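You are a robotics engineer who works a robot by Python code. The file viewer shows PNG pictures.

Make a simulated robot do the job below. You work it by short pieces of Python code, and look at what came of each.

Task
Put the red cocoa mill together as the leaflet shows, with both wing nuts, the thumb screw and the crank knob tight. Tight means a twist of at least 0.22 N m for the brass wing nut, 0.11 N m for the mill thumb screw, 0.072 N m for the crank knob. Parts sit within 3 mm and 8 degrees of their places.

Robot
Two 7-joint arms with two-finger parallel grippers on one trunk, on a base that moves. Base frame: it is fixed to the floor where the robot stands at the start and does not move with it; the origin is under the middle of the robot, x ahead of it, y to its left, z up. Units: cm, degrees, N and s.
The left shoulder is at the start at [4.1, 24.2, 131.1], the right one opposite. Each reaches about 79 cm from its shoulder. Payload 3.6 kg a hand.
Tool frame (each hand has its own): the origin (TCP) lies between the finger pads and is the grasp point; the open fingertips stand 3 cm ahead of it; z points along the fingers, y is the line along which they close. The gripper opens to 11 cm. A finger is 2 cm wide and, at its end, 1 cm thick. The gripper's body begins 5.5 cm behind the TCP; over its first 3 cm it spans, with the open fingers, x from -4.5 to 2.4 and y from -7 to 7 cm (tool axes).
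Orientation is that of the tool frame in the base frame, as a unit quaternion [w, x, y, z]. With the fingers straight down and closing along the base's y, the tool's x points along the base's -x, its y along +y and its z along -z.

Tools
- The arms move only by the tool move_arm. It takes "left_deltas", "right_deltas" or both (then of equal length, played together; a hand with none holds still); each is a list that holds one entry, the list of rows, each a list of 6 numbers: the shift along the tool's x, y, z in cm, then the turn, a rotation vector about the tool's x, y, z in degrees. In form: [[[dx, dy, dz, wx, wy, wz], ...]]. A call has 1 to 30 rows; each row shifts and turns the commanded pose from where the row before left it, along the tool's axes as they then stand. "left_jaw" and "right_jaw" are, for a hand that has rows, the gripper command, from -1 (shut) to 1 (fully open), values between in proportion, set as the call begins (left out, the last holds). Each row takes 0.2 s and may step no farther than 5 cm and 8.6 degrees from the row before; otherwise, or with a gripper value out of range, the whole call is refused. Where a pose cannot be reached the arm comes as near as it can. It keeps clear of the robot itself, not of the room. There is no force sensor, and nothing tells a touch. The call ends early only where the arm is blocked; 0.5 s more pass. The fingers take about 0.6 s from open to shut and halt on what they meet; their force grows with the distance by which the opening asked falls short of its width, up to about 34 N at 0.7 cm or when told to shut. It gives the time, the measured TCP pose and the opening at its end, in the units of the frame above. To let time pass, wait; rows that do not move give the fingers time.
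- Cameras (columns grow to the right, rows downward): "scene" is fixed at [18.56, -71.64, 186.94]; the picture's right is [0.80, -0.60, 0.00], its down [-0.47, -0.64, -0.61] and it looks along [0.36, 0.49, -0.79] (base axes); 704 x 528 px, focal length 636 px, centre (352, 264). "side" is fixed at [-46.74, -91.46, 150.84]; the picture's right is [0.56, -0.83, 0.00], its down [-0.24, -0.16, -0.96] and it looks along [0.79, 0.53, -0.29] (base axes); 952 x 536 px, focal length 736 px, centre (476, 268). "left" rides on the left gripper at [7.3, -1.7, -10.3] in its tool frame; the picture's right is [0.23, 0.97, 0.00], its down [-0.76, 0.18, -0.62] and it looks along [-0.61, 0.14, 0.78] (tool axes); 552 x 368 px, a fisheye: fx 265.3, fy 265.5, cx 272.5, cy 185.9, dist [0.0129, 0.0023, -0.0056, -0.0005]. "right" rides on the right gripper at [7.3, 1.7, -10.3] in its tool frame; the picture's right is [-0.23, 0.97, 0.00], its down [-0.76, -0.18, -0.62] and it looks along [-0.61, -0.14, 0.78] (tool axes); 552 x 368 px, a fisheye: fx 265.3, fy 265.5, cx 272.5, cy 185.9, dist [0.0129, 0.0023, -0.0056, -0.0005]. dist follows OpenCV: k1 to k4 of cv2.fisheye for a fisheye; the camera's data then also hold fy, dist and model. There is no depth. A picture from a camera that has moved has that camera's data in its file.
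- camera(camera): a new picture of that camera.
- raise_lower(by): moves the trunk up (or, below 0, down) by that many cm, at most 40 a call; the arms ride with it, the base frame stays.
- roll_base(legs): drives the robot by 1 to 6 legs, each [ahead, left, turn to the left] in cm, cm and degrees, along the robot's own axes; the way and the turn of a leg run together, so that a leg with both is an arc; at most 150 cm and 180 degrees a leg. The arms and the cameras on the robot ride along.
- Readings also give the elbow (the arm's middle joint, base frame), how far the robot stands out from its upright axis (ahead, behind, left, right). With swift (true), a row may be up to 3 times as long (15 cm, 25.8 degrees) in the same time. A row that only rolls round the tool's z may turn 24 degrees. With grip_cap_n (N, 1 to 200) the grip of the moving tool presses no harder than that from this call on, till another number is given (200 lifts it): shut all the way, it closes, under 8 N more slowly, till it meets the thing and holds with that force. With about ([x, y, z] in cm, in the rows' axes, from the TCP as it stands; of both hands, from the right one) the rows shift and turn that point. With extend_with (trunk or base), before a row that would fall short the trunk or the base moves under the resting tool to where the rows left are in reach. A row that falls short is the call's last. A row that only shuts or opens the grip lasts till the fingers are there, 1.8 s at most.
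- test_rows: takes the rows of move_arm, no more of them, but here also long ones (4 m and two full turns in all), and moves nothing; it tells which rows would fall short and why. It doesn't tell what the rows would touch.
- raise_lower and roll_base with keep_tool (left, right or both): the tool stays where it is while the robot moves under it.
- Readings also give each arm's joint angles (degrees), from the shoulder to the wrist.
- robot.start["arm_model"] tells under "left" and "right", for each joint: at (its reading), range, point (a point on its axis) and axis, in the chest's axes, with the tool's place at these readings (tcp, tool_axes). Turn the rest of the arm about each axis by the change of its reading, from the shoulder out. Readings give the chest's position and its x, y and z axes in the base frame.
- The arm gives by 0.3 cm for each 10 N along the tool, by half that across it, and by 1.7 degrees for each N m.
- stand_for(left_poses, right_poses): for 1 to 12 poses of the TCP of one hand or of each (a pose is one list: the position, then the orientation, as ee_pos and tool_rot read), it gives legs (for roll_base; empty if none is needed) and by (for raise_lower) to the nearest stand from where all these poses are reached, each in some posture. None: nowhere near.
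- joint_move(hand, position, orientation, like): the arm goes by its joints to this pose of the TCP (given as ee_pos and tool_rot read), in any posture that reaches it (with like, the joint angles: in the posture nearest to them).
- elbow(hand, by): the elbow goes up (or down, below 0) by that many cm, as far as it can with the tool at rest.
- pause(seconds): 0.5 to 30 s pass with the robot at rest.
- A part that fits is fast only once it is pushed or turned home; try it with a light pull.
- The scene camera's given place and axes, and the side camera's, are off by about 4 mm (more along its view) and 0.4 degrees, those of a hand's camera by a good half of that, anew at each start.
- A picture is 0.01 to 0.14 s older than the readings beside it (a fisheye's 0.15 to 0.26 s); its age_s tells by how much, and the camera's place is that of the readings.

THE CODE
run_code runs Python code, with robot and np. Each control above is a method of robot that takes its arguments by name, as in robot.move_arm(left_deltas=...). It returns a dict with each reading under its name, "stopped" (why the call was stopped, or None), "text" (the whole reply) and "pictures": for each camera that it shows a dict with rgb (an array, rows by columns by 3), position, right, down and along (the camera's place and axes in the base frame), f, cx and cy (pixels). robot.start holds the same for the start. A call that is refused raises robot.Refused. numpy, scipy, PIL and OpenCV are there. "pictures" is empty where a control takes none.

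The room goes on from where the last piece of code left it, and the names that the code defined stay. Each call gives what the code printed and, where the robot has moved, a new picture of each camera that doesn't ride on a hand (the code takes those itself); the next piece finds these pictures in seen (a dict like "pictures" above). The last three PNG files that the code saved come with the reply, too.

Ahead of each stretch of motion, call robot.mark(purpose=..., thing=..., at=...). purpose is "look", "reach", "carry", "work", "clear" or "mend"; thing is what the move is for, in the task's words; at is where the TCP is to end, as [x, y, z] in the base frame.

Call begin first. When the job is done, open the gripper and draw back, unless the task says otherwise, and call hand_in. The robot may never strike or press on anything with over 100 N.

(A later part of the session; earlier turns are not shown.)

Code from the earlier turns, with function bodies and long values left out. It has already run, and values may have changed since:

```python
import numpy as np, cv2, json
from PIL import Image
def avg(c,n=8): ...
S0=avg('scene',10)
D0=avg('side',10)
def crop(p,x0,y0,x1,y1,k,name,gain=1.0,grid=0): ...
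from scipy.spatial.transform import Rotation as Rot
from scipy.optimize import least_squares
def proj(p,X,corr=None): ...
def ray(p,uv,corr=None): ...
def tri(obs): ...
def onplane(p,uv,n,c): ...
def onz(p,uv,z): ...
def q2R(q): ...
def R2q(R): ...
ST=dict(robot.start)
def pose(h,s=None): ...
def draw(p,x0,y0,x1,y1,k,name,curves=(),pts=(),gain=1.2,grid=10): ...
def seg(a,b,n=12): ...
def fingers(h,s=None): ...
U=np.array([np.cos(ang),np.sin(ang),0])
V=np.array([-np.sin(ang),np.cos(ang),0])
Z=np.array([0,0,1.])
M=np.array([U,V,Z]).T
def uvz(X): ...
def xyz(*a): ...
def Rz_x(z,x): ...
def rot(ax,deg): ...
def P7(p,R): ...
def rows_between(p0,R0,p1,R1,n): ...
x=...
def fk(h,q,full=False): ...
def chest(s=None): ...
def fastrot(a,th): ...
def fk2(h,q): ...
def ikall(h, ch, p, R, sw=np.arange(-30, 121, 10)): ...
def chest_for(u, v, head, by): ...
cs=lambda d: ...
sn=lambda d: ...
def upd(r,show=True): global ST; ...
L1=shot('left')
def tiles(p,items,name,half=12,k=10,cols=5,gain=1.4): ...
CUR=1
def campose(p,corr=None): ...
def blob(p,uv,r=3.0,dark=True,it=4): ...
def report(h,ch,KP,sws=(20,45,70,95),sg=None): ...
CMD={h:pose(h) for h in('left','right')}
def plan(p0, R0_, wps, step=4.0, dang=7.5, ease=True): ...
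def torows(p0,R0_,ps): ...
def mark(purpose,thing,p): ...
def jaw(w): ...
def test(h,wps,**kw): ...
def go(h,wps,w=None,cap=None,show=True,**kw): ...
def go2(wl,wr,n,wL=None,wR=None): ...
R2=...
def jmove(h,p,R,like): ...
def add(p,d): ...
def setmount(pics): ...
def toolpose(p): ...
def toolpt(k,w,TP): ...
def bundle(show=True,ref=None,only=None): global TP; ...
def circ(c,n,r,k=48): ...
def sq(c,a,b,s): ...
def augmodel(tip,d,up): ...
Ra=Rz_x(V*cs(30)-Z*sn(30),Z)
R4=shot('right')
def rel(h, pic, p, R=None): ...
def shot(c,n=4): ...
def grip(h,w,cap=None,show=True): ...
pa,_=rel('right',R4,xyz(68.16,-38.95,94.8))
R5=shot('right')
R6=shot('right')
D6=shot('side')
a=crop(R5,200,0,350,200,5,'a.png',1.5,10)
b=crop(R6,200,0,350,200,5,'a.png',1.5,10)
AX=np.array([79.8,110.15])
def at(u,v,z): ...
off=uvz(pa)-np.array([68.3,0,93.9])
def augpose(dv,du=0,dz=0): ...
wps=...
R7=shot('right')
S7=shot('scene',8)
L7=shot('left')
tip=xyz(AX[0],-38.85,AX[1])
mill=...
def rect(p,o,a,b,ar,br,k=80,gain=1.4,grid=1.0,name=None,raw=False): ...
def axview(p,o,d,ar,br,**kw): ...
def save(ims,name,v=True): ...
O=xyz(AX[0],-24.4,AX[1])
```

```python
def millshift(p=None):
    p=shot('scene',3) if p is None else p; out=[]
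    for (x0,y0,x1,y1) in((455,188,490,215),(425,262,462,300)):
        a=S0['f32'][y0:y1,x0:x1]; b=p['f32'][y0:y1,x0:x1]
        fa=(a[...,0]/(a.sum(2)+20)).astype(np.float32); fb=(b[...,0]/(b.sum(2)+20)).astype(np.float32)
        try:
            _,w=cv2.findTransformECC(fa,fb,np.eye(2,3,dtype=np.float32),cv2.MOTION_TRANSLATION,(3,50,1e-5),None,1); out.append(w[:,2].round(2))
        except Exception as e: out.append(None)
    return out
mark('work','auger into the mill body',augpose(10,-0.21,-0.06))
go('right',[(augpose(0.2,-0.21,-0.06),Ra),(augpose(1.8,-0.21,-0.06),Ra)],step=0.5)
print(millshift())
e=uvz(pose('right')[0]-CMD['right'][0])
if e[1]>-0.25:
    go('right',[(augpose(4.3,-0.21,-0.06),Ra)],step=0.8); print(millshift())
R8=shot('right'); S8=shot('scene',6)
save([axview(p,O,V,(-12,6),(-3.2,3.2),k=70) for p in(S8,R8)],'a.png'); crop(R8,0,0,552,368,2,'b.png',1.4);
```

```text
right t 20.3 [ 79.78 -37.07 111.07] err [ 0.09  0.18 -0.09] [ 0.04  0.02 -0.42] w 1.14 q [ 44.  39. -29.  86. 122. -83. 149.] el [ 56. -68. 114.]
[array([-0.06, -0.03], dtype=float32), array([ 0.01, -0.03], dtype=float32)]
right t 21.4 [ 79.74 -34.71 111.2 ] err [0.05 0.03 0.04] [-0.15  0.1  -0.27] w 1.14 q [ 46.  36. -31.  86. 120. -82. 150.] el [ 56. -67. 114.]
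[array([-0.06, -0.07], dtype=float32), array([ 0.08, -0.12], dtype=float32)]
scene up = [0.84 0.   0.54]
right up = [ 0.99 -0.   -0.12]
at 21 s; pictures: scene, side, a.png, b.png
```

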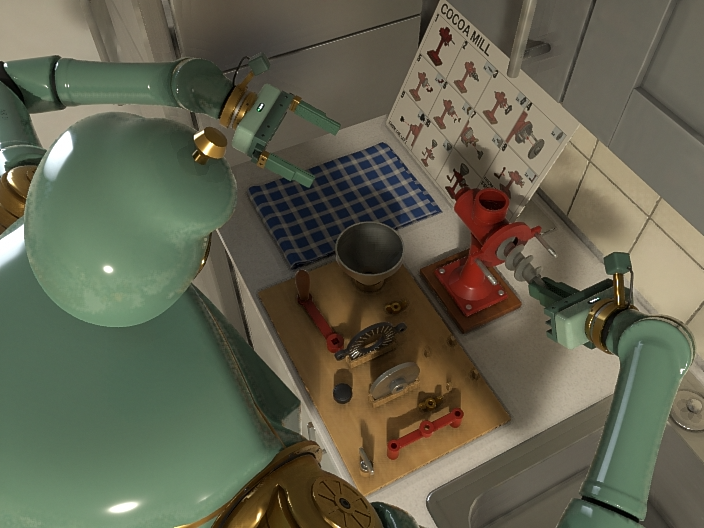

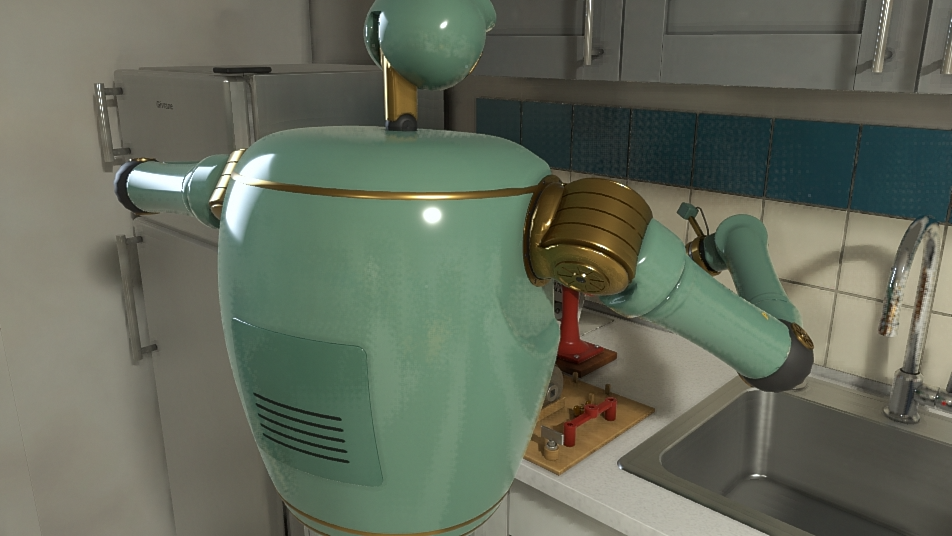

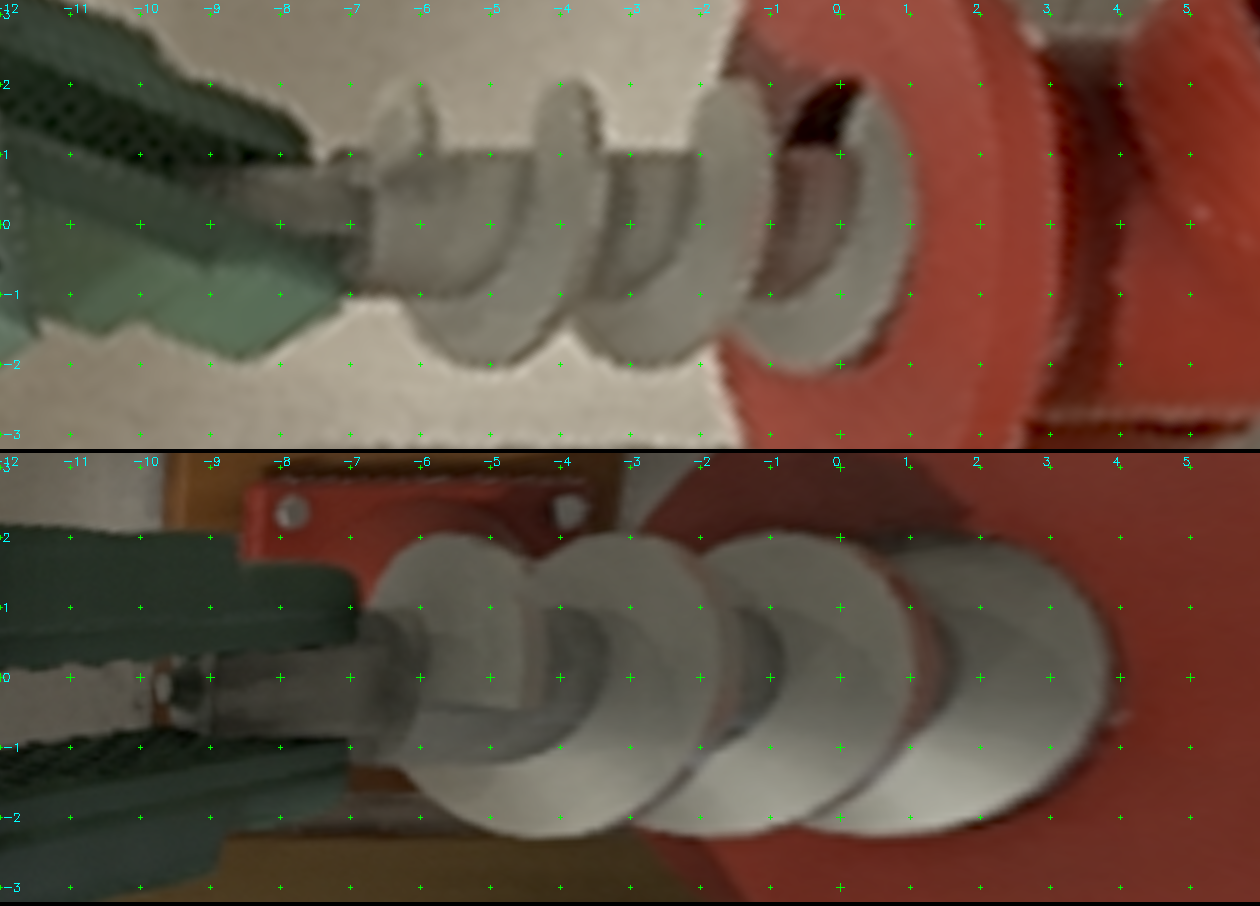

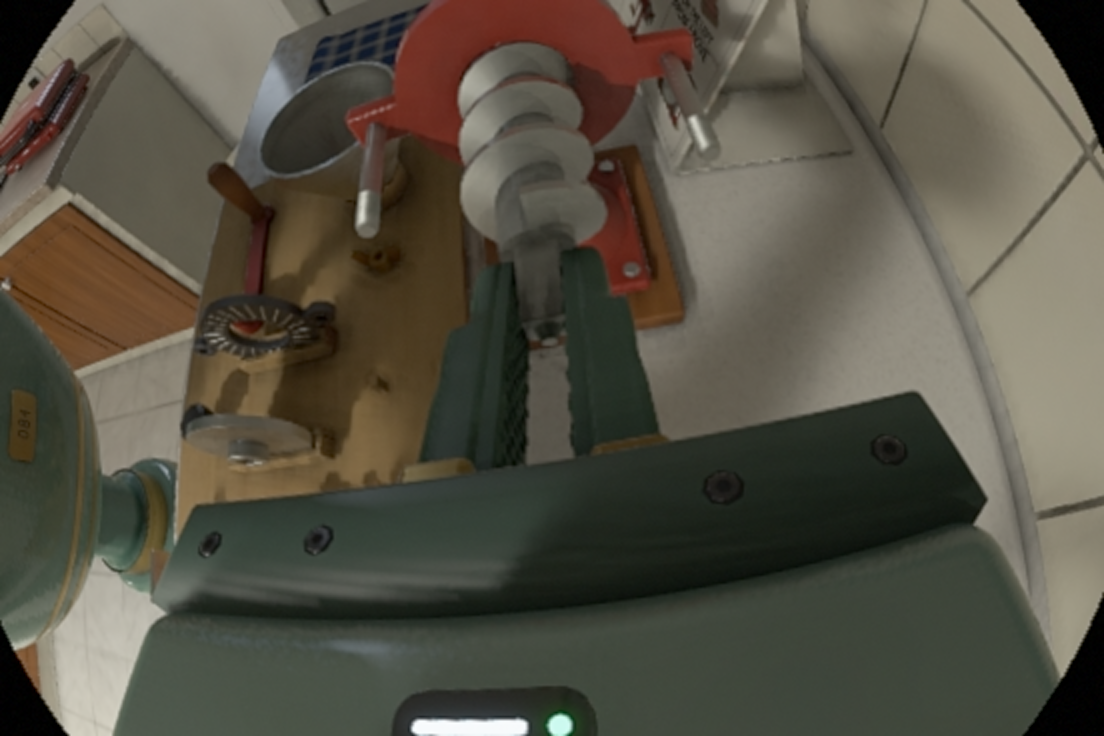

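```python
go('right',[(augpose(7.5,-0.2,-0.06),Ra)],step=0.8); print(millshift())
e=uvz(pose('right')[0]-CMD['right'][0])
if e[1]>-0.25:
    go('right',[(augpose(9.6,-0.2,-0.06),Ra)],step=0.7); print(millshift())
R9=shot('right'); S9=shot('scene',6); L9=shot('left')
save([axview(p,O,V,(-5,16),(-3.2,3.2),k=65) for p in(S9,L9,L1)],'a.png'); crop(R9,100,0,450,250,3,'b.png',1.4);
```

```text
right t 22.8 [ 79.77 -31.8  111.12] err [ 0.07 -0.25 -0.04] [ 0.04  0.1  -0.56] w 1.14 q [ 48.  33. -33.  85. 116. -80. 152.] el [ 57. -65. 113.]
[array([-0.16, -0.2 ], dtype=float32), array([ 0.1 , -0.19], dtype=float32)]
scene up = [0.84 0.   0.54]
left up = [ 0.63 -0.    0.78]
left up = [0.75 0.   0.66]
at 23 s; pictures: scene, side, a.png, b.png
```

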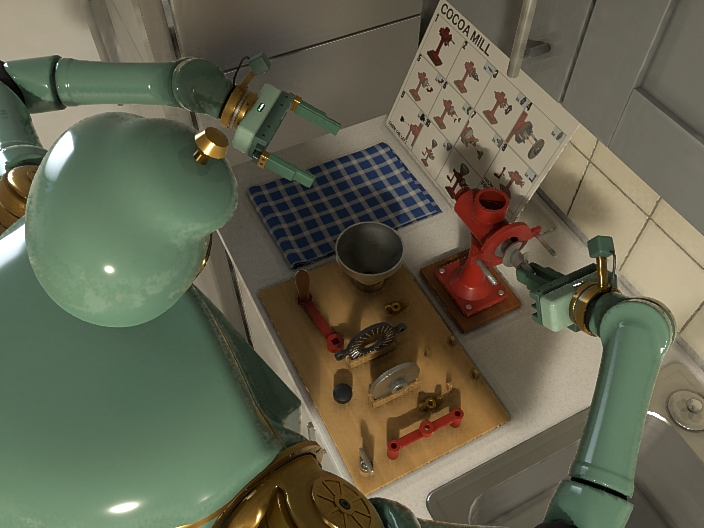

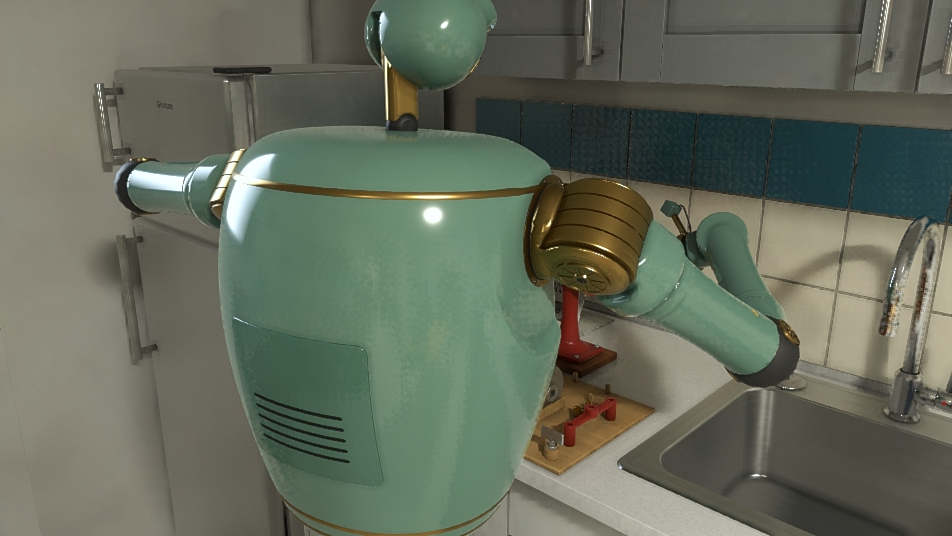

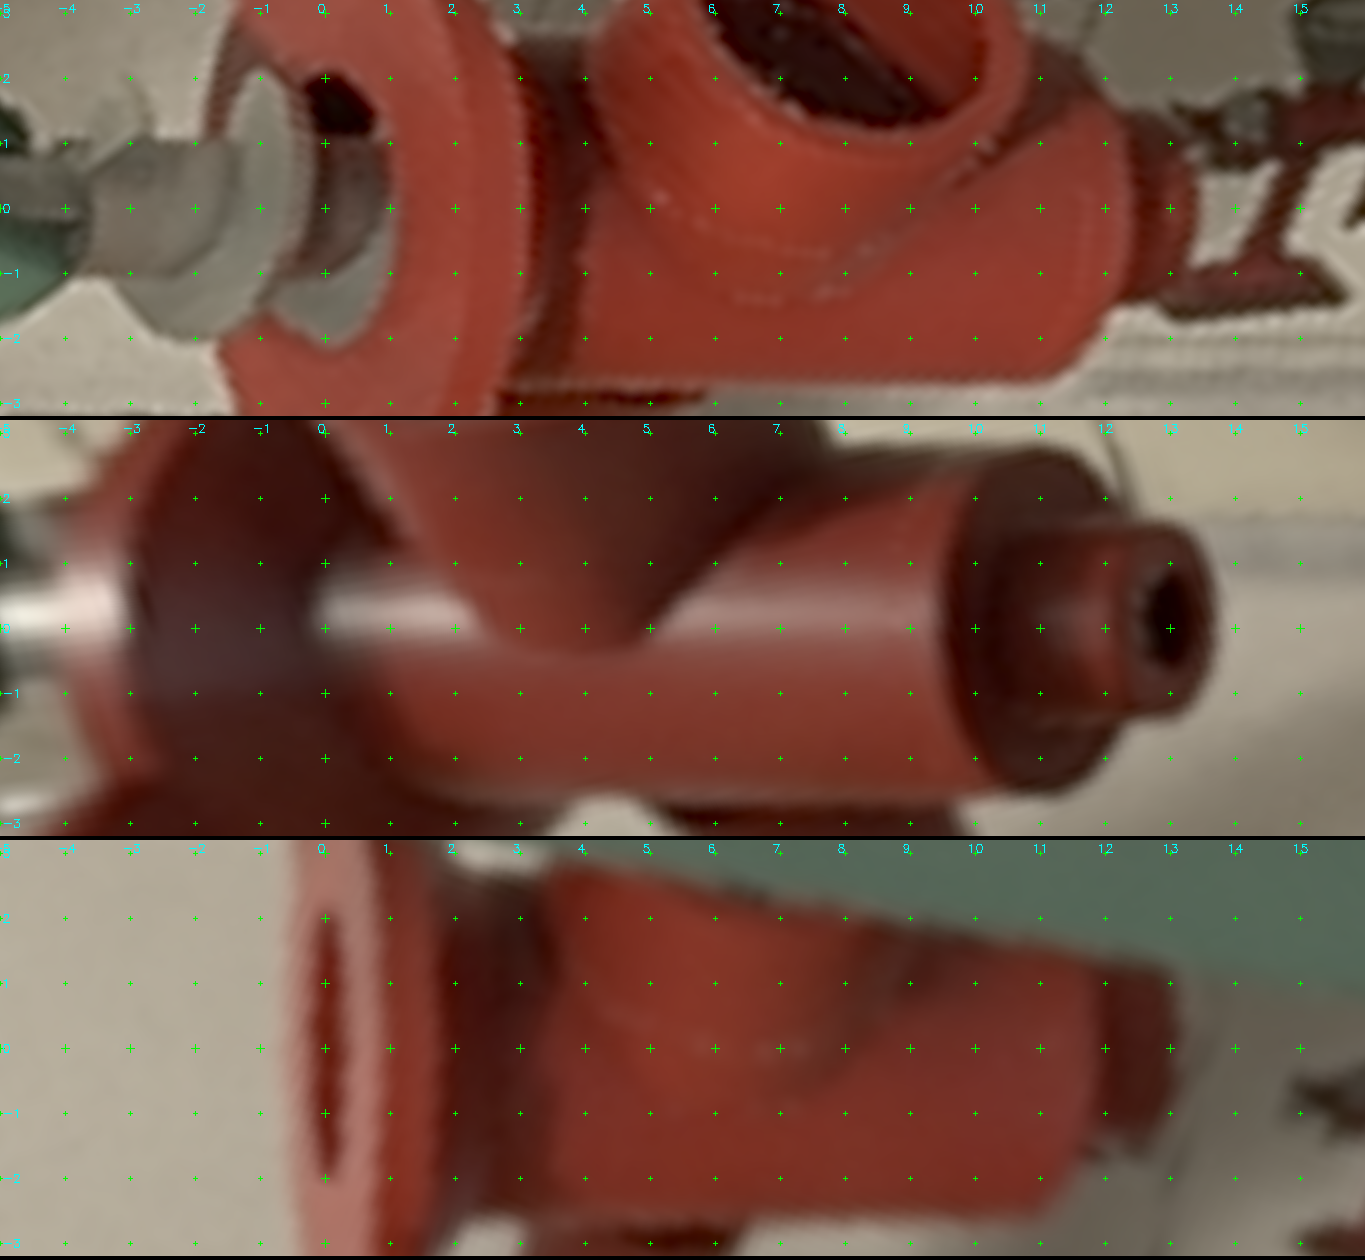

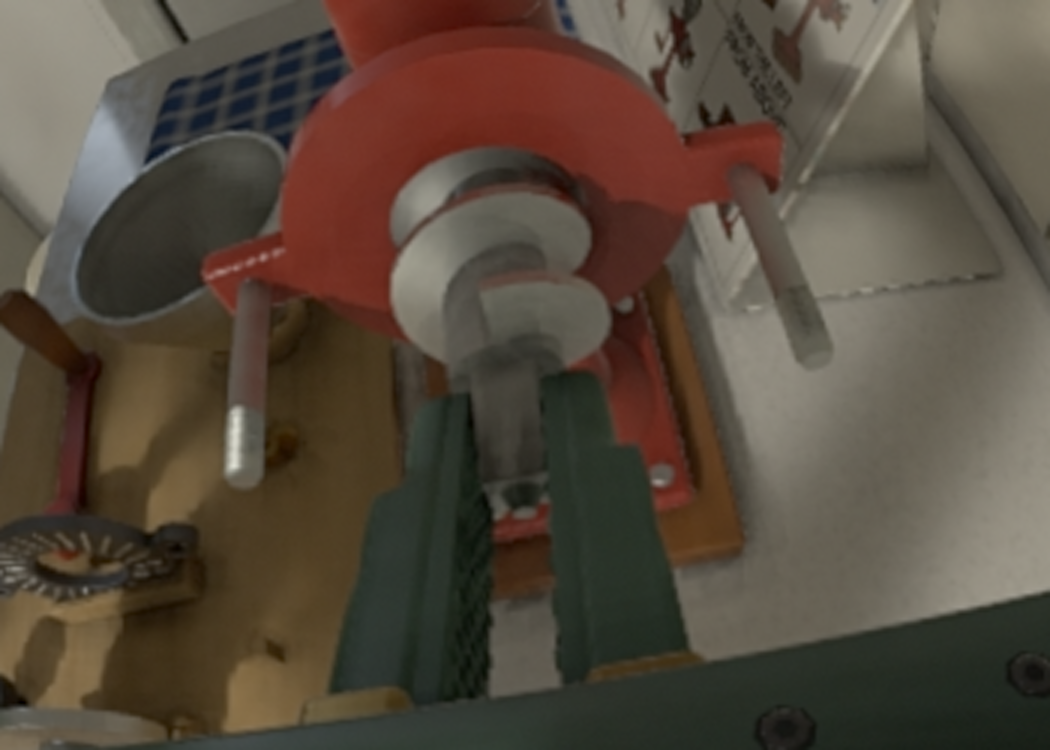

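```python
Ra2=rot(Z,-0.5)@Ra
go('right',[(augpose(9.3,-0.17,-0.06),Ra2)],step=0.6); print(millshift())
R9=shot('right'); S9=shot('scene',6); L9=shot('left')
save([axview(p,O,V,(-5,16),(-3.2,3.2),k=65) for p in(S9,L9)],'a.png'); crop(R9,100,0,450,250,3,'b.png',1.4);
```

```text
right t 23.9 [ 79.73 -30.54 111.05] err [ 0.   -0.79 -0.11] [ 0.24 -0.21 -0.15] w 1.14 q [ 48.  31. -34.  84. 114. -79. 152.] el [ 57. -64. 113.]
[array([-0.19, -0.19], dtype=float32), array([ 0.12, -0.17], dtype=float32)]
scene up = [0.84 0.   0.54]
left up = [ 0.63 -0.    0.78]
at 24 s; pictures: scene, side, a.png, b.png
```

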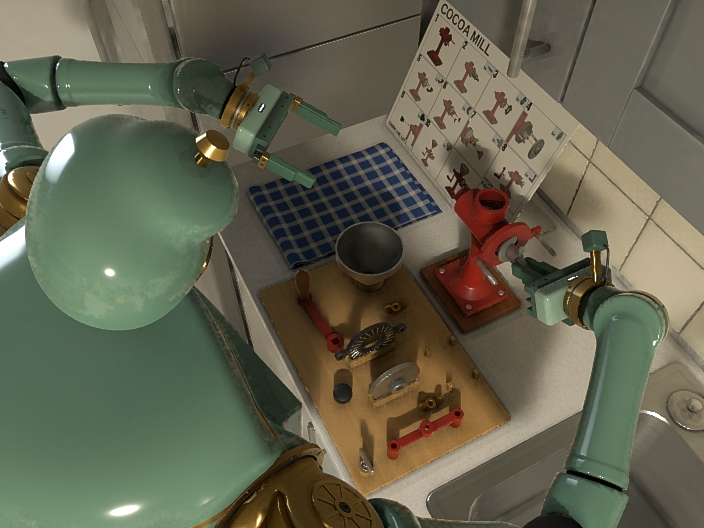

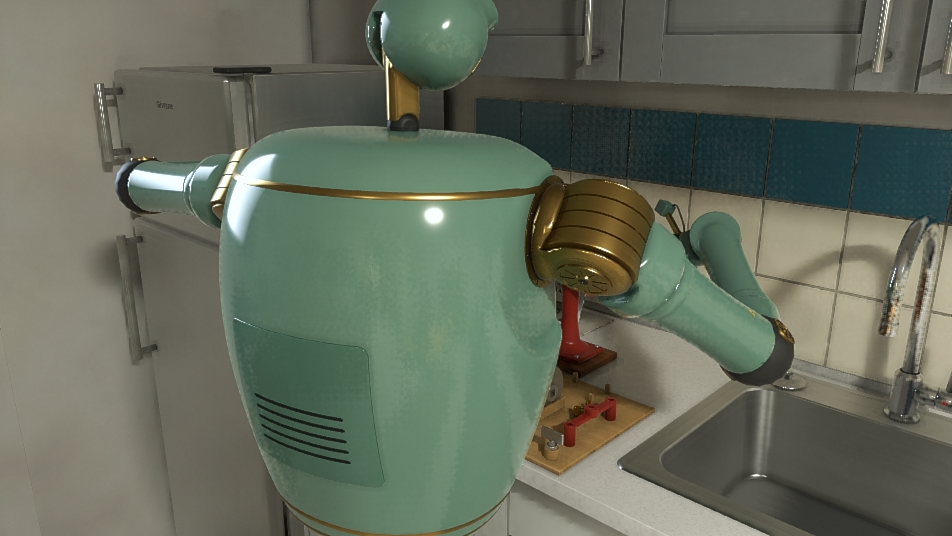

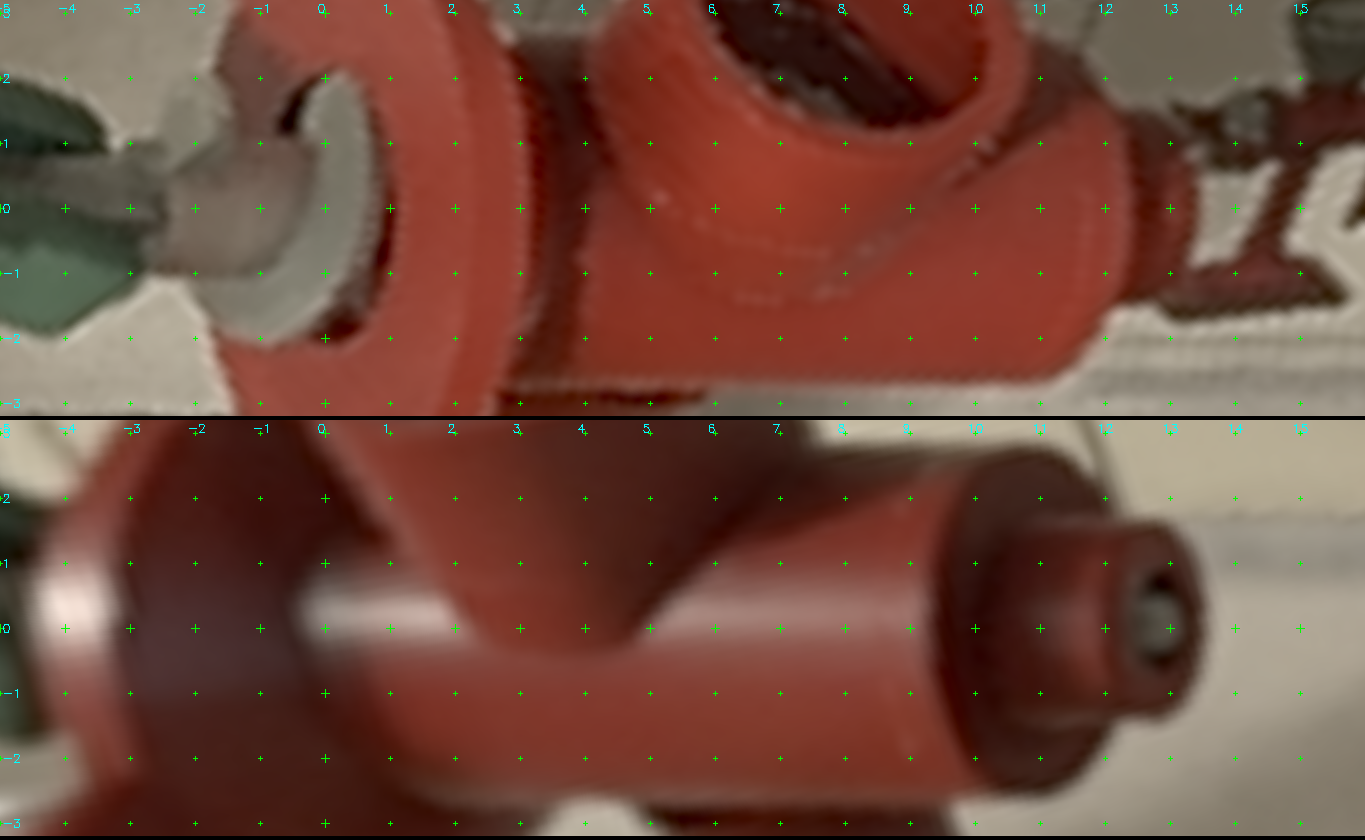

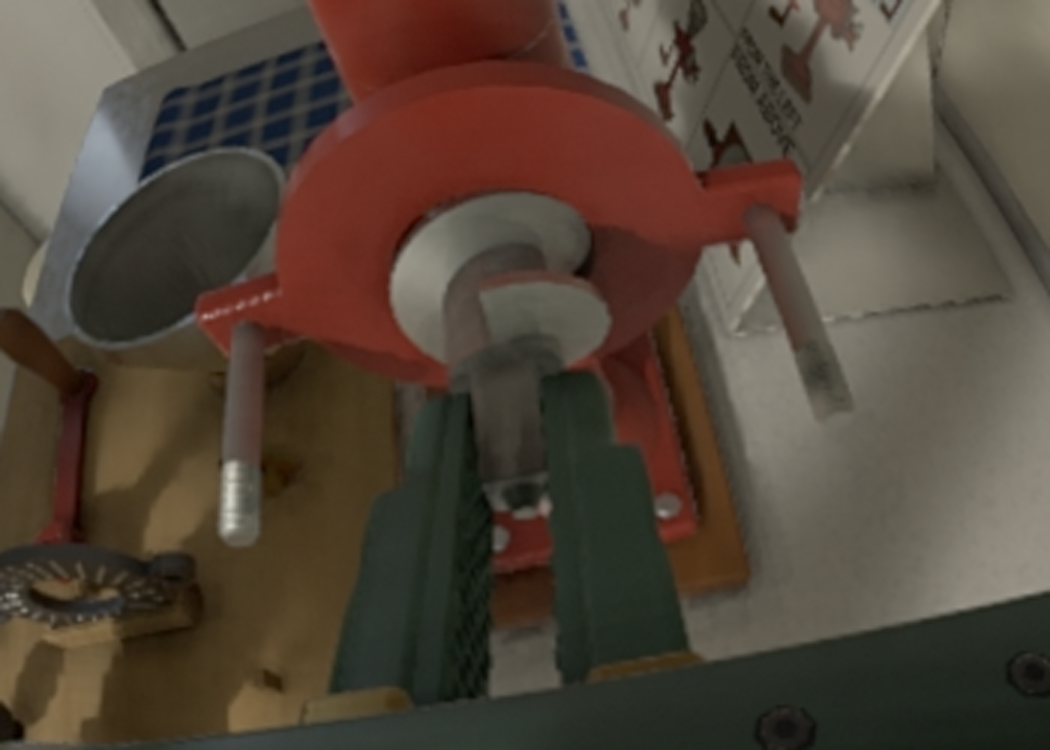

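```python
from scipy.ndimage import map_coordinates, gaussian_filter
def ecc(pa_,pb_,box,mode=cv2.MOTION_TRANSLATION):
    x0,y0,x1,y1=box; a=pa_['f32'][y0:y1,x0:x1].mean(2).astype(np.float32); b=pb_['f32'][y0:y1,x0:x1].mean(2).astype(np.float32)
    a=a-gaussian_filter(a,3); b=b-gaussian_filter(b,3)
    c,w=cv2.findTransformECC(a,b,np.eye(2,3,dtype=np.float32),mode,(3,100,1e-6),None,1); return round(c,2),w[:,2]
for n,p in(('R6',R6),('R7',R7),('R8',R8),('R9',R9)): print(n,[ecc(R5,p,b) for b in((232,10,280,50),(232,64,295,100),(255,135,285,175))])
def edges(p,X,T,rng=2.5,sig=0.0):
    # X: 3D points on a curve, T: tangents; returns edge pixels, normals, strength
    uv=proj(p,X); d=proj(p,X+1e-2*T)-uv; d/=np.linalg.norm(d,axis=1,keepdims=True); n=np.stack([-d[:,1],d[:,0]],1)
    s=np.arange(-rng-1,rng+1.01,0.1); prof=0
    for tt in(-1,0,1):
        Q=uv[:,None]+s[None,:,None]*n[:,None]+tt*d[:,None]
        prof=prof+np.stack([map_coordinates(p['f32'][...,c],[Q[...,1],Q[...,0]],order=3,mode='nearest') for c in range(3)],-1)/3
    g=np.linalg.norm(prof[:,10:]-prof[:,:-10],axis=2); ss=s[5:-5]; i=g.argmax(1)
    ok=(i>3)&(i<len(ss)-4)&(uv[:,0]>2)&(uv[:,1]>2)&(uv[:,0]<p['f32'].shape[1]-3)&(uv[:,1]<p['f32'].shape[0]-3)
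    return uv+ss[i][:,None]*n,n,g.max(1)*ok
def arc(c,a,b,r,t0,t1,k=20):
    t=np.radians(np.linspace(t0,t1,k))[:,None]; return c+r*(np.cos(t)*a+np.sin(t)*b),-np.sin(t)*a+np.cos(t)*b
def cylsil(p,c,d,r,s0,s1,side,k=14):
    t,_=campose(p); w=t-c; w=w-d*(w@d); D=np.linalg.norm(w); e1=w/D; e2=np.cross(d,e1); cc=r/D
    o=r*(cc*e1+side*np.sqrt(1-cc*cc)*e2); return c+o+np.linspace(s0,s1,k)[:,None]*d,np.tile(d,(k,1))
def fit(model,x0,prior=None,rngs=(4,2,1.5),minstr=5,extra=None):
    x=np.array(x0,float); x0=x.copy()
    for rg in rngs:
        E=[edges(p,X,T,rg) for p,X,T in model(x)]
        def f(x):
            r=[(((proj(p,X)-e[0])*e[1]).sum(1)*(e[2]>minstr))/0.5 for (p,X,T),e in zip(model(x),E)]
            if prior is not None: r.append((x-x0)/np.array(prior))
            if extra is not None: r.append(extra(x))
            return np.concatenate(r)
        r=least_squares(f,x,loss='cauchy',f_scale=1.0); x=r.x
    J=r.jac; sd=np.sqrt(np.diag(np.linalg.pinv(J.T@J)))
    return x,sd,[(p,X,e) for (p,X,T),e in zip(model(x),E)]
def showfit(F,p,box,k,name,gain=1.4):
    b=draw(p,*box,k,name,[X for q,X,e in F if q is p],gain=gain,grid=0)
    for q,X,e in F:
        if q is p:
            for uv,s in zip(e[0],e[2]):
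                if s>5: c=(uv-box[:2]+0.5)*k-0.5; cv2.circle(b,(int(round(c[0])),int(round(c[1]))),1,(255,255,0),-1)
    Image.fromarray(b).save(name); return b
def frame(x):  # u,v,z,yaw,pitch,roll
    R=rot(Z,x[3])@rot(U,x[4])@rot(V,x[5])@M if np.any(x[3:6]) else M
    return xyz(*x[:3]),R
def studs(p,c,R,g,s0=-4.7,s1=-0.6,which=(1,-1)):
    return [(p,*cylsil(p,c+sg*g[0]*R[:,0],R[:,1],g[1],s0,s1,sd)) for sg in which for sd in(1,-1)]
def model9(x):
    c,R=frame(x); a,b=R[:,0],R[:,2]; p=R9
    return studs(p,c,R,x[6:8],-3.6)+[(p,*arc(c,a,b,x[8],20,160,30)),(p,*arc(c,a,b,x[8],200,235,8)),(p,*arc(c,a,b,x[8],-40,-20,6)),(p,*arc(c,a,b,x[9],60,100,8))]
x,sd,F=fit(model9,[79.76,-24.4,110.2,-0.5,0,0,5.6,0.35,4.45,2.1],[.3,.3,.3,1,1,.5,.1,.05,.1,.05]); print(x,sd)
showfit(F,R9,(150,10,400,200),5,'a.png')
for p in (R5,R7,R8,R9):
    t,R=toolpose(p); print(uvz(t),uvz(np.degrees(Rot.from_matrix(R@Ra.T).as_rotvec())))
```

```text
R6 [(0.91, array([0.52, 0.54], dtype=float32)), (0.82, array([-0.03,  0.47], dtype=float32)), (0.53, array([0.42, 0.92], dtype=float32))]
R7 [(0.76, array([0.63, 1.31], dtype=float32)), (0.85, array([0.22, 0.67], dtype=float32)), (0.62, array([0.39, 0.91], dtype=float32))]
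R8 [(0.32, array([-1.16,  2.25], dtype=float32)), (0.78, array([0.33, 0.83], dtype=float32)), (0.6, array([-0.03, -0.3 ], dtype=float32))]
Traceback (most recent call last):
  File "code35", line 7, in <module>
    for n,p in(('R6',R6),('R7',R7),('R8',R8),('R9',R9)): print(n,[ecc(R5,p,b) for b in((232,10,280,50),(232,64,295,100),(255,135,285,175))])
                                                                  ~~~^^^^^^^^
  File "code35", line 6, in ecc
    c,w=cv2.findTransformECC(a,b,np.eye(2,3,dtype=np.float32),mode,(3,100,1e-6),None,1); return round(c,2),w[:,2]
        ~~~~~~~~~~~~~~~~~~~~^^^^^^^^^^^^^^^^^^^^^^^^^^^^^^^^^^^^^^^^^^^^^^^^^^^^^^^^^^^
cv2.error: OpenCV(4.12.0) /io/opencv/modules/video/src/ecc.cpp:589: error: (-7:Iterations do not converge) The algorithm stopped before its convergence. The correlation is going to be minimized. Images may be uncorrelated or non-overlapped in function 'findTransformECC'
at 24 s; pictures: none, as the robot has not moved
```

```python
def edges(p,X,T,rng=2.5,sig=0.0):
    uv=proj(p,X); d=proj(p,X+1e-2*T)-uv; d/=np.linalg.norm(d,axis=1,keepdims=True); n=np.stack([-d[:,1],d[:,0]],1)
    s=np.arange(-rng-1,rng+1.01,0.1); prof=0
    if '_sp' not in p:
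        from scipy.ndimage import spline_filter
        p['_sp']=[spline_filter(p['f32'][...,c].astype(float),3,mode='nearest') for c in range(3)]
    for tt in(-1,0,1):
        Q=uv[:,None]+s[None,:,None]*n[:,None]+tt*d[:,None]
        prof=prof+np.stack([map_coordinates(p['_sp'][c],[Q[...,1],Q[...,0]],order=3,mode='nearest',prefilter=False) for c in range(3)],-1)/3
    g=np.linalg.norm(prof[:,10:]-prof[:,:-10],axis=2); ss=s[5:-5]; i=g.argmax(1)
    ok=(i>3)&(i<len(ss)-4)&(uv[:,0]>2)&(uv[:,1]>2)&(uv[:,0]<p['f32'].shape[1]-3)&(uv[:,1]<p['f32'].shape[0]-3)
    return uv+ss[i][:,None]*n,n,g.max(1)*ok
def arc(c,a,b,r,t0,t1,k=20):
    t=np.radians(np.linspace(t0,t1,k))[:,None]; return c+r*(np.cos(t)*a+np.sin(t)*b),-np.sin(t)*a+np.cos(t)*b
def cylsil(p,c,d,r,s0,s1,side,k=14):
    t,_=campose(p); w=t-c; w=w-d*(w@d); D=np.linalg.norm(w); e1=w/D; e2=np.cross(d,e1); cc=r/D
    o=r*(cc*e1+side*np.sqrt(1-cc*cc)*e2); return c+o+np.linspace(s0,s1,k)[:,None]*d,np.tile(d,(k,1))
def fit(model,x0,prior=None,rngs=(4,2,1.5),minstr=3,extra=None):
    x=np.array(x0,float); x0=x.copy()
    for rg in rngs:
        E=[edges(p,X,T,rg) for p,X,T in model(x)]
        def f(x):
            r=[(((proj(p,X)-e[0])*e[1]).sum(1)*(e[2]>minstr))/0.5 for (p,X,T),e in zip(model(x),E)]
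            if prior is not None: r.append((x-x0)/np.array(prior))
            if extra is not None: r.append(extra(x))
            return np.concatenate(r)
        r=least_squares(f,x,loss='cauchy',f_scale=1.0); x=r.x
    J=r.jac; sd=np.sqrt(np.diag(np.linalg.pinv(J.T@J)))
    return x,sd,[(p,X,e) for (p,X,T),e in zip(model(x),E)]
def showfit(F,p,box,k,name,gain=1.4):
    b=draw(p,*box,k,name,[X for q,X,e in F if q is p],gain=gain,grid=0)
    for q,X,e in F:
        if q is p:
            for uv,s in zip(e[0],e[2]):
                if s>3: c=(uv-box[:2]+0.5)*k-0.5; cv2.circle(b,(int(round(c[0])),int(round(c[1]))),1,(255,255,0),-1)
    Image.fromarray(b).save(name); return b
def frame(x):  # u,v,z,yaw,pitch,roll
    return xyz(*x[:3]),fastrot(Z,np.radians(x[3]))@fastrot(U,np.radians(x[4]))@fastrot(V,np.radians(x[5]))@M
def studs(p,c,R,g,s0=-4.7,s1=-0.6,which=(1,-1)):
    return [(p,*cylsil(p,c+sg*g[0]*R[:,0],R[:,1],g[1],s0,s1,sd)) for sg in which for sd in(1,-1)]
def model9(x):
    c,R=frame(x); a,b=R[:,0],R[:,2]; p=R9
    return studs(p,c,R,x[6:8],-3.6)+[(p,*arc(c,a,b,x[8],20,160,30)),(p,*arc(c,a,b,x[8],200,235,8)),(p,*arc(c,a,b,x[8],-40,-20,6)),(p,*arc(c,a,b,x[9],60,100,8))]
x,sd,F=fit(model9,[79.76,-24.4,110.2,-0.5,0,0,5.6,0.35,4.45,2.1],[.3,.3,.3,1,1,.5,.1,.05,.1,.05]); print(x,sd)
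showfit(F,R9,(150,10,400,200),5,'a.png')
for p in (R5,R7,R8,R9):
    t,R=toolpose(p); print(uvz(t),uvz(np.degrees(Rot.from_matrix(R@Ra.T).as_rotvec())))
crop(L9,200,30,250,70,20,'b.png',1.6,10);
```

```text
[ 79.89 -24.23 110.17   0.03   0.36   0.12   5.57   0.37   4.46   1.96] [0.02 0.14 0.15 0.17 0.29 0.28 0.07 0.01 0.06 0.04]
[ 68.25 -39.09  94.96] [ 0.2  -0.02  0.31]
[ 79.99 -39.18 111.31] [-0.05  0.25  0.06]
[ 79.69 -34.67 111.29] [-0.09  0.11 -0.15]
[ 79.76 -30.42 111.06] [ 0.33 -0.2  -0.53]
at 24 s; pictures: a.png, b.png
```

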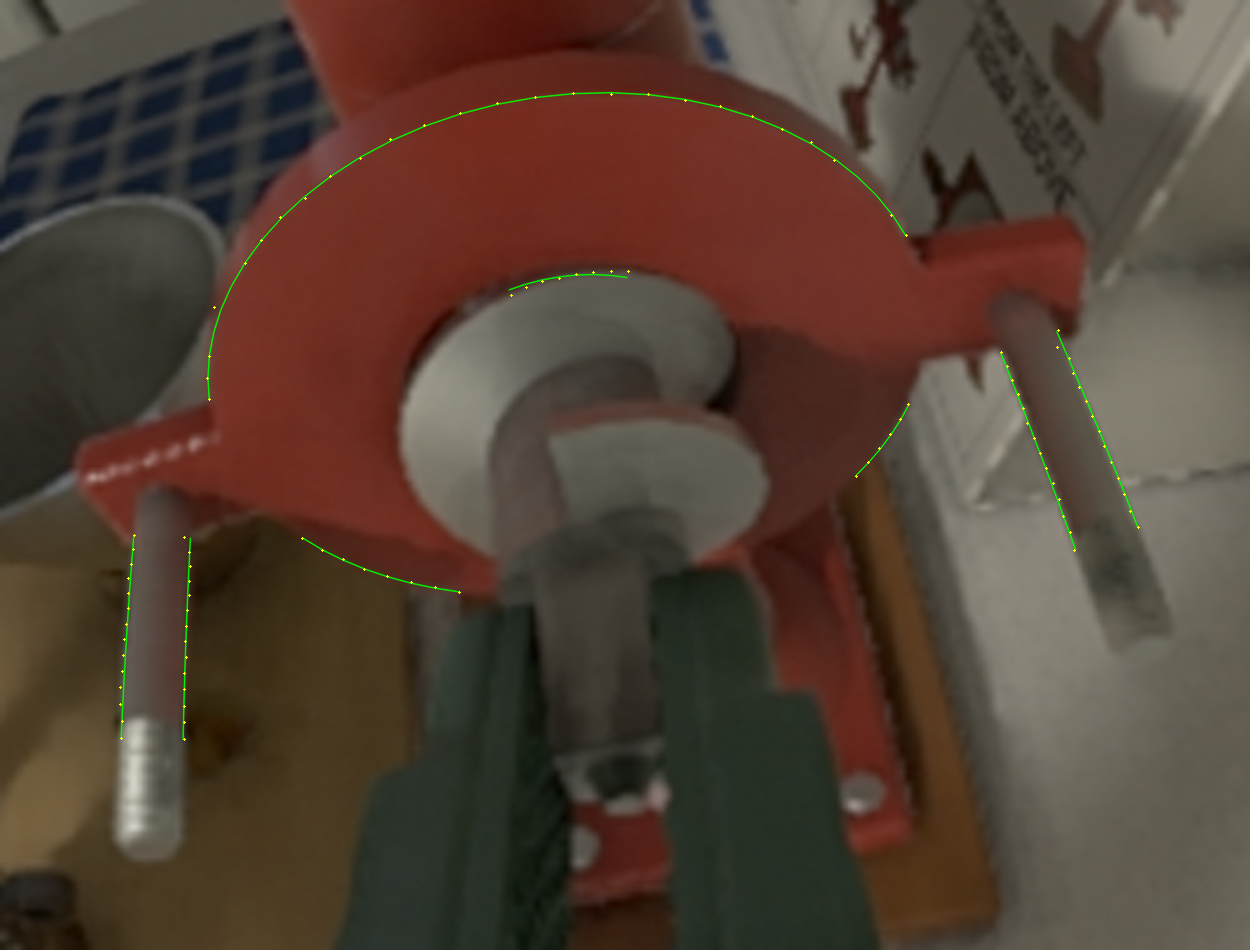

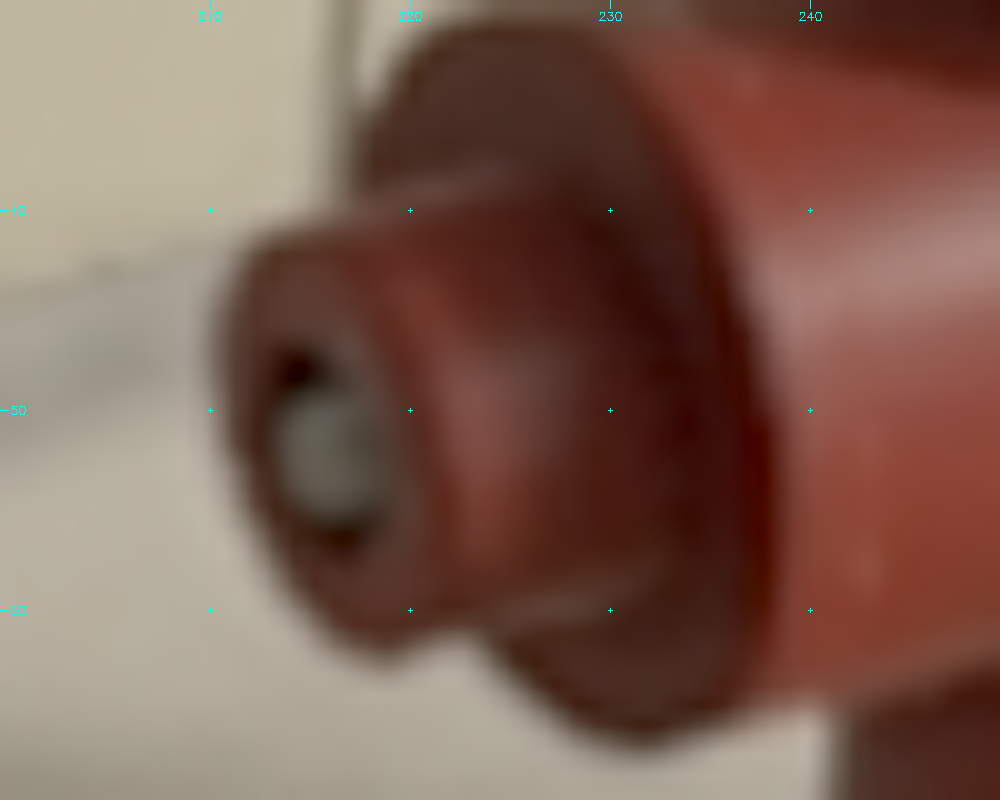

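```python
Ra3=rot(Z,-0.25)@rot(U,0.25)@Ra
mark('work','auger into the mill body',augpose(10.9,-0.08,0.04))
go('right',[(augpose(8.35,-0.08,0.04),Ra3),(augpose(8.35,-0.08,0.04),Ra3),(augpose(9.2,-0.08,0.04),Ra3,0.3)],step=1.0); print(millshift())
L10=shot('left'); R10=shot('right')
a=crop(L10,195,30,250,70,12,'b.png',1.6,10); b=crop(R10,150,10,400,200,3,'b.png',1.4); save([a,b],'a.png',False)
```

```text
right t 25.4 [ 79.94 -29.94 111.04] err [ 0.11 -0.09 -0.22] [ 0.33  0.16 -0.02] w 1.14 q [ 49.  30. -35.  83. 115. -79. 152.] el [ 58. -63. 113.]
[array([-0.17, -0.19], dtype=float32), array([ 0.13, -0.21], dtype=float32)]
at 25 s; pictures: scene, side, b.png, a.png
```

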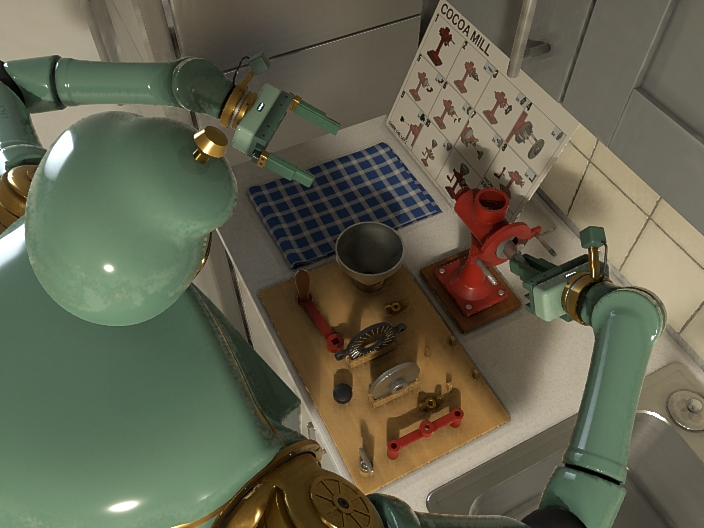

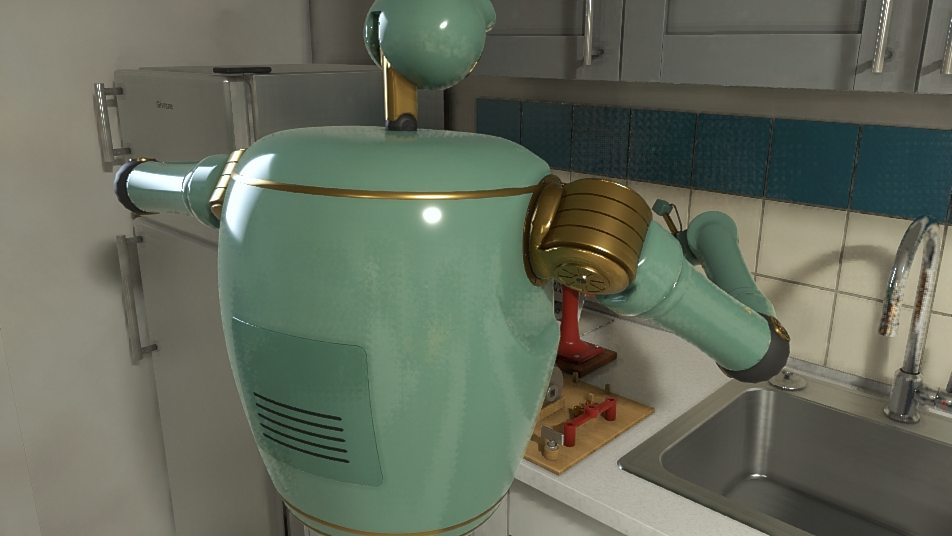

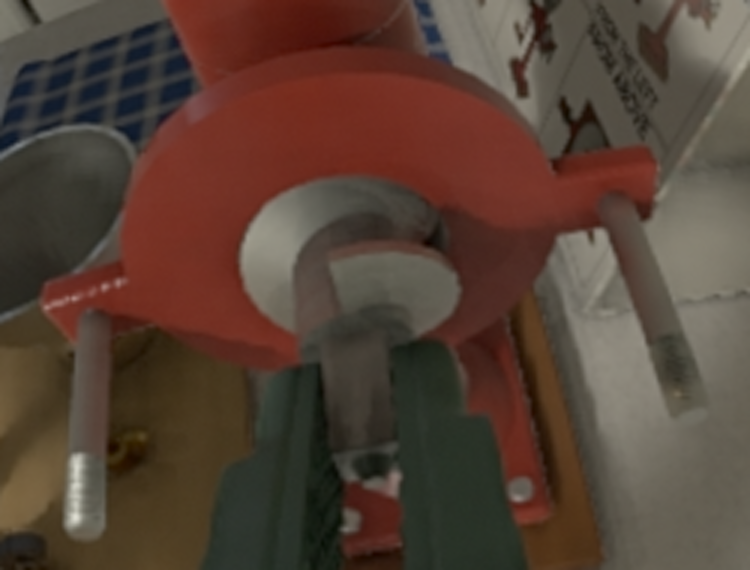

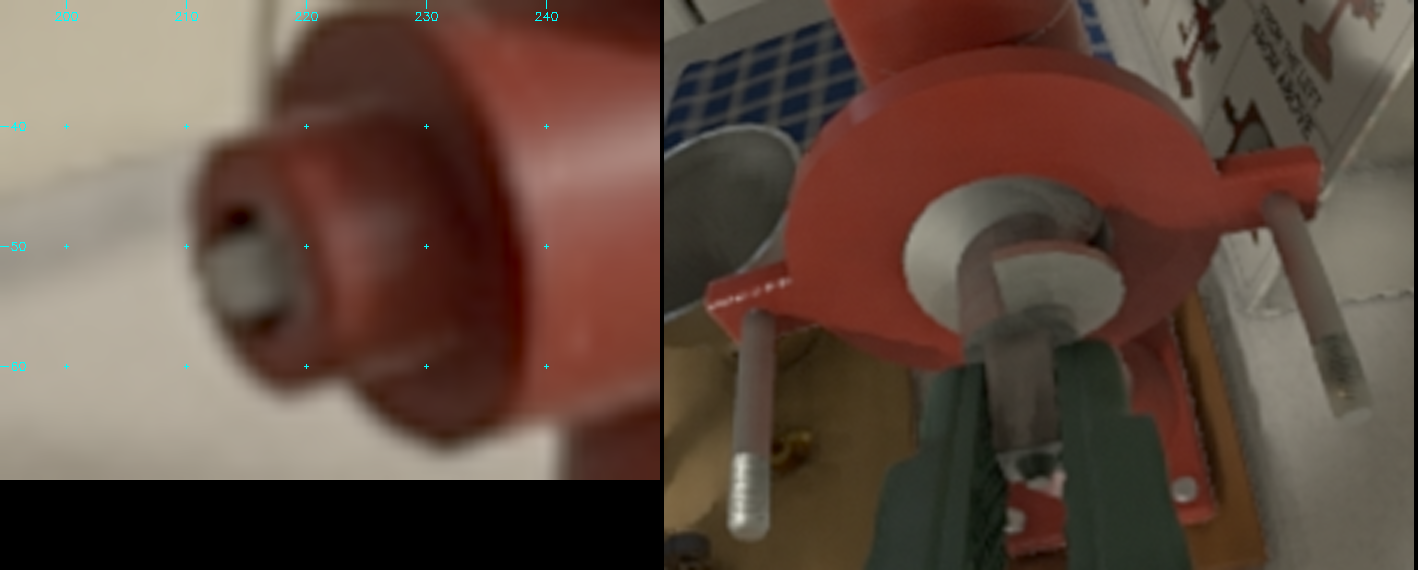

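```python
Ra3=rot(Z,-0.25)@rot(U,0.4)@Ra
go('right',[(augpose(11.3,-0.05,-0.04),Ra3)],step=0.45); print(millshift())
L10=shot('left'); R10=shot('right'); S10=shot('scene',6)
save([axview(p,O,V,(-5,17),(-3.2,3.2),k=60) for p in(S10,L10)],'a.png'); crop(R10,100,0,450,250,3,'b.png',1.4);
```

```text
right t 26.7 [ 79.94 -28.1  111.01] err [ 0.09 -0.35 -0.17] [0.07 0.1  0.24] w 1.14 q [ 50.  27. -35.  82. 112. -79. 153.] el [ 58. -62. 113.]
[array([-0.16, -0.24], dtype=float32), array([ 0.18, -0.26], dtype=float32)]
scene up = [0.84 0.   0.54]
left up = [0.63 0.   0.78]
at 27 s; pictures: scene, side, a.png, b.png
```

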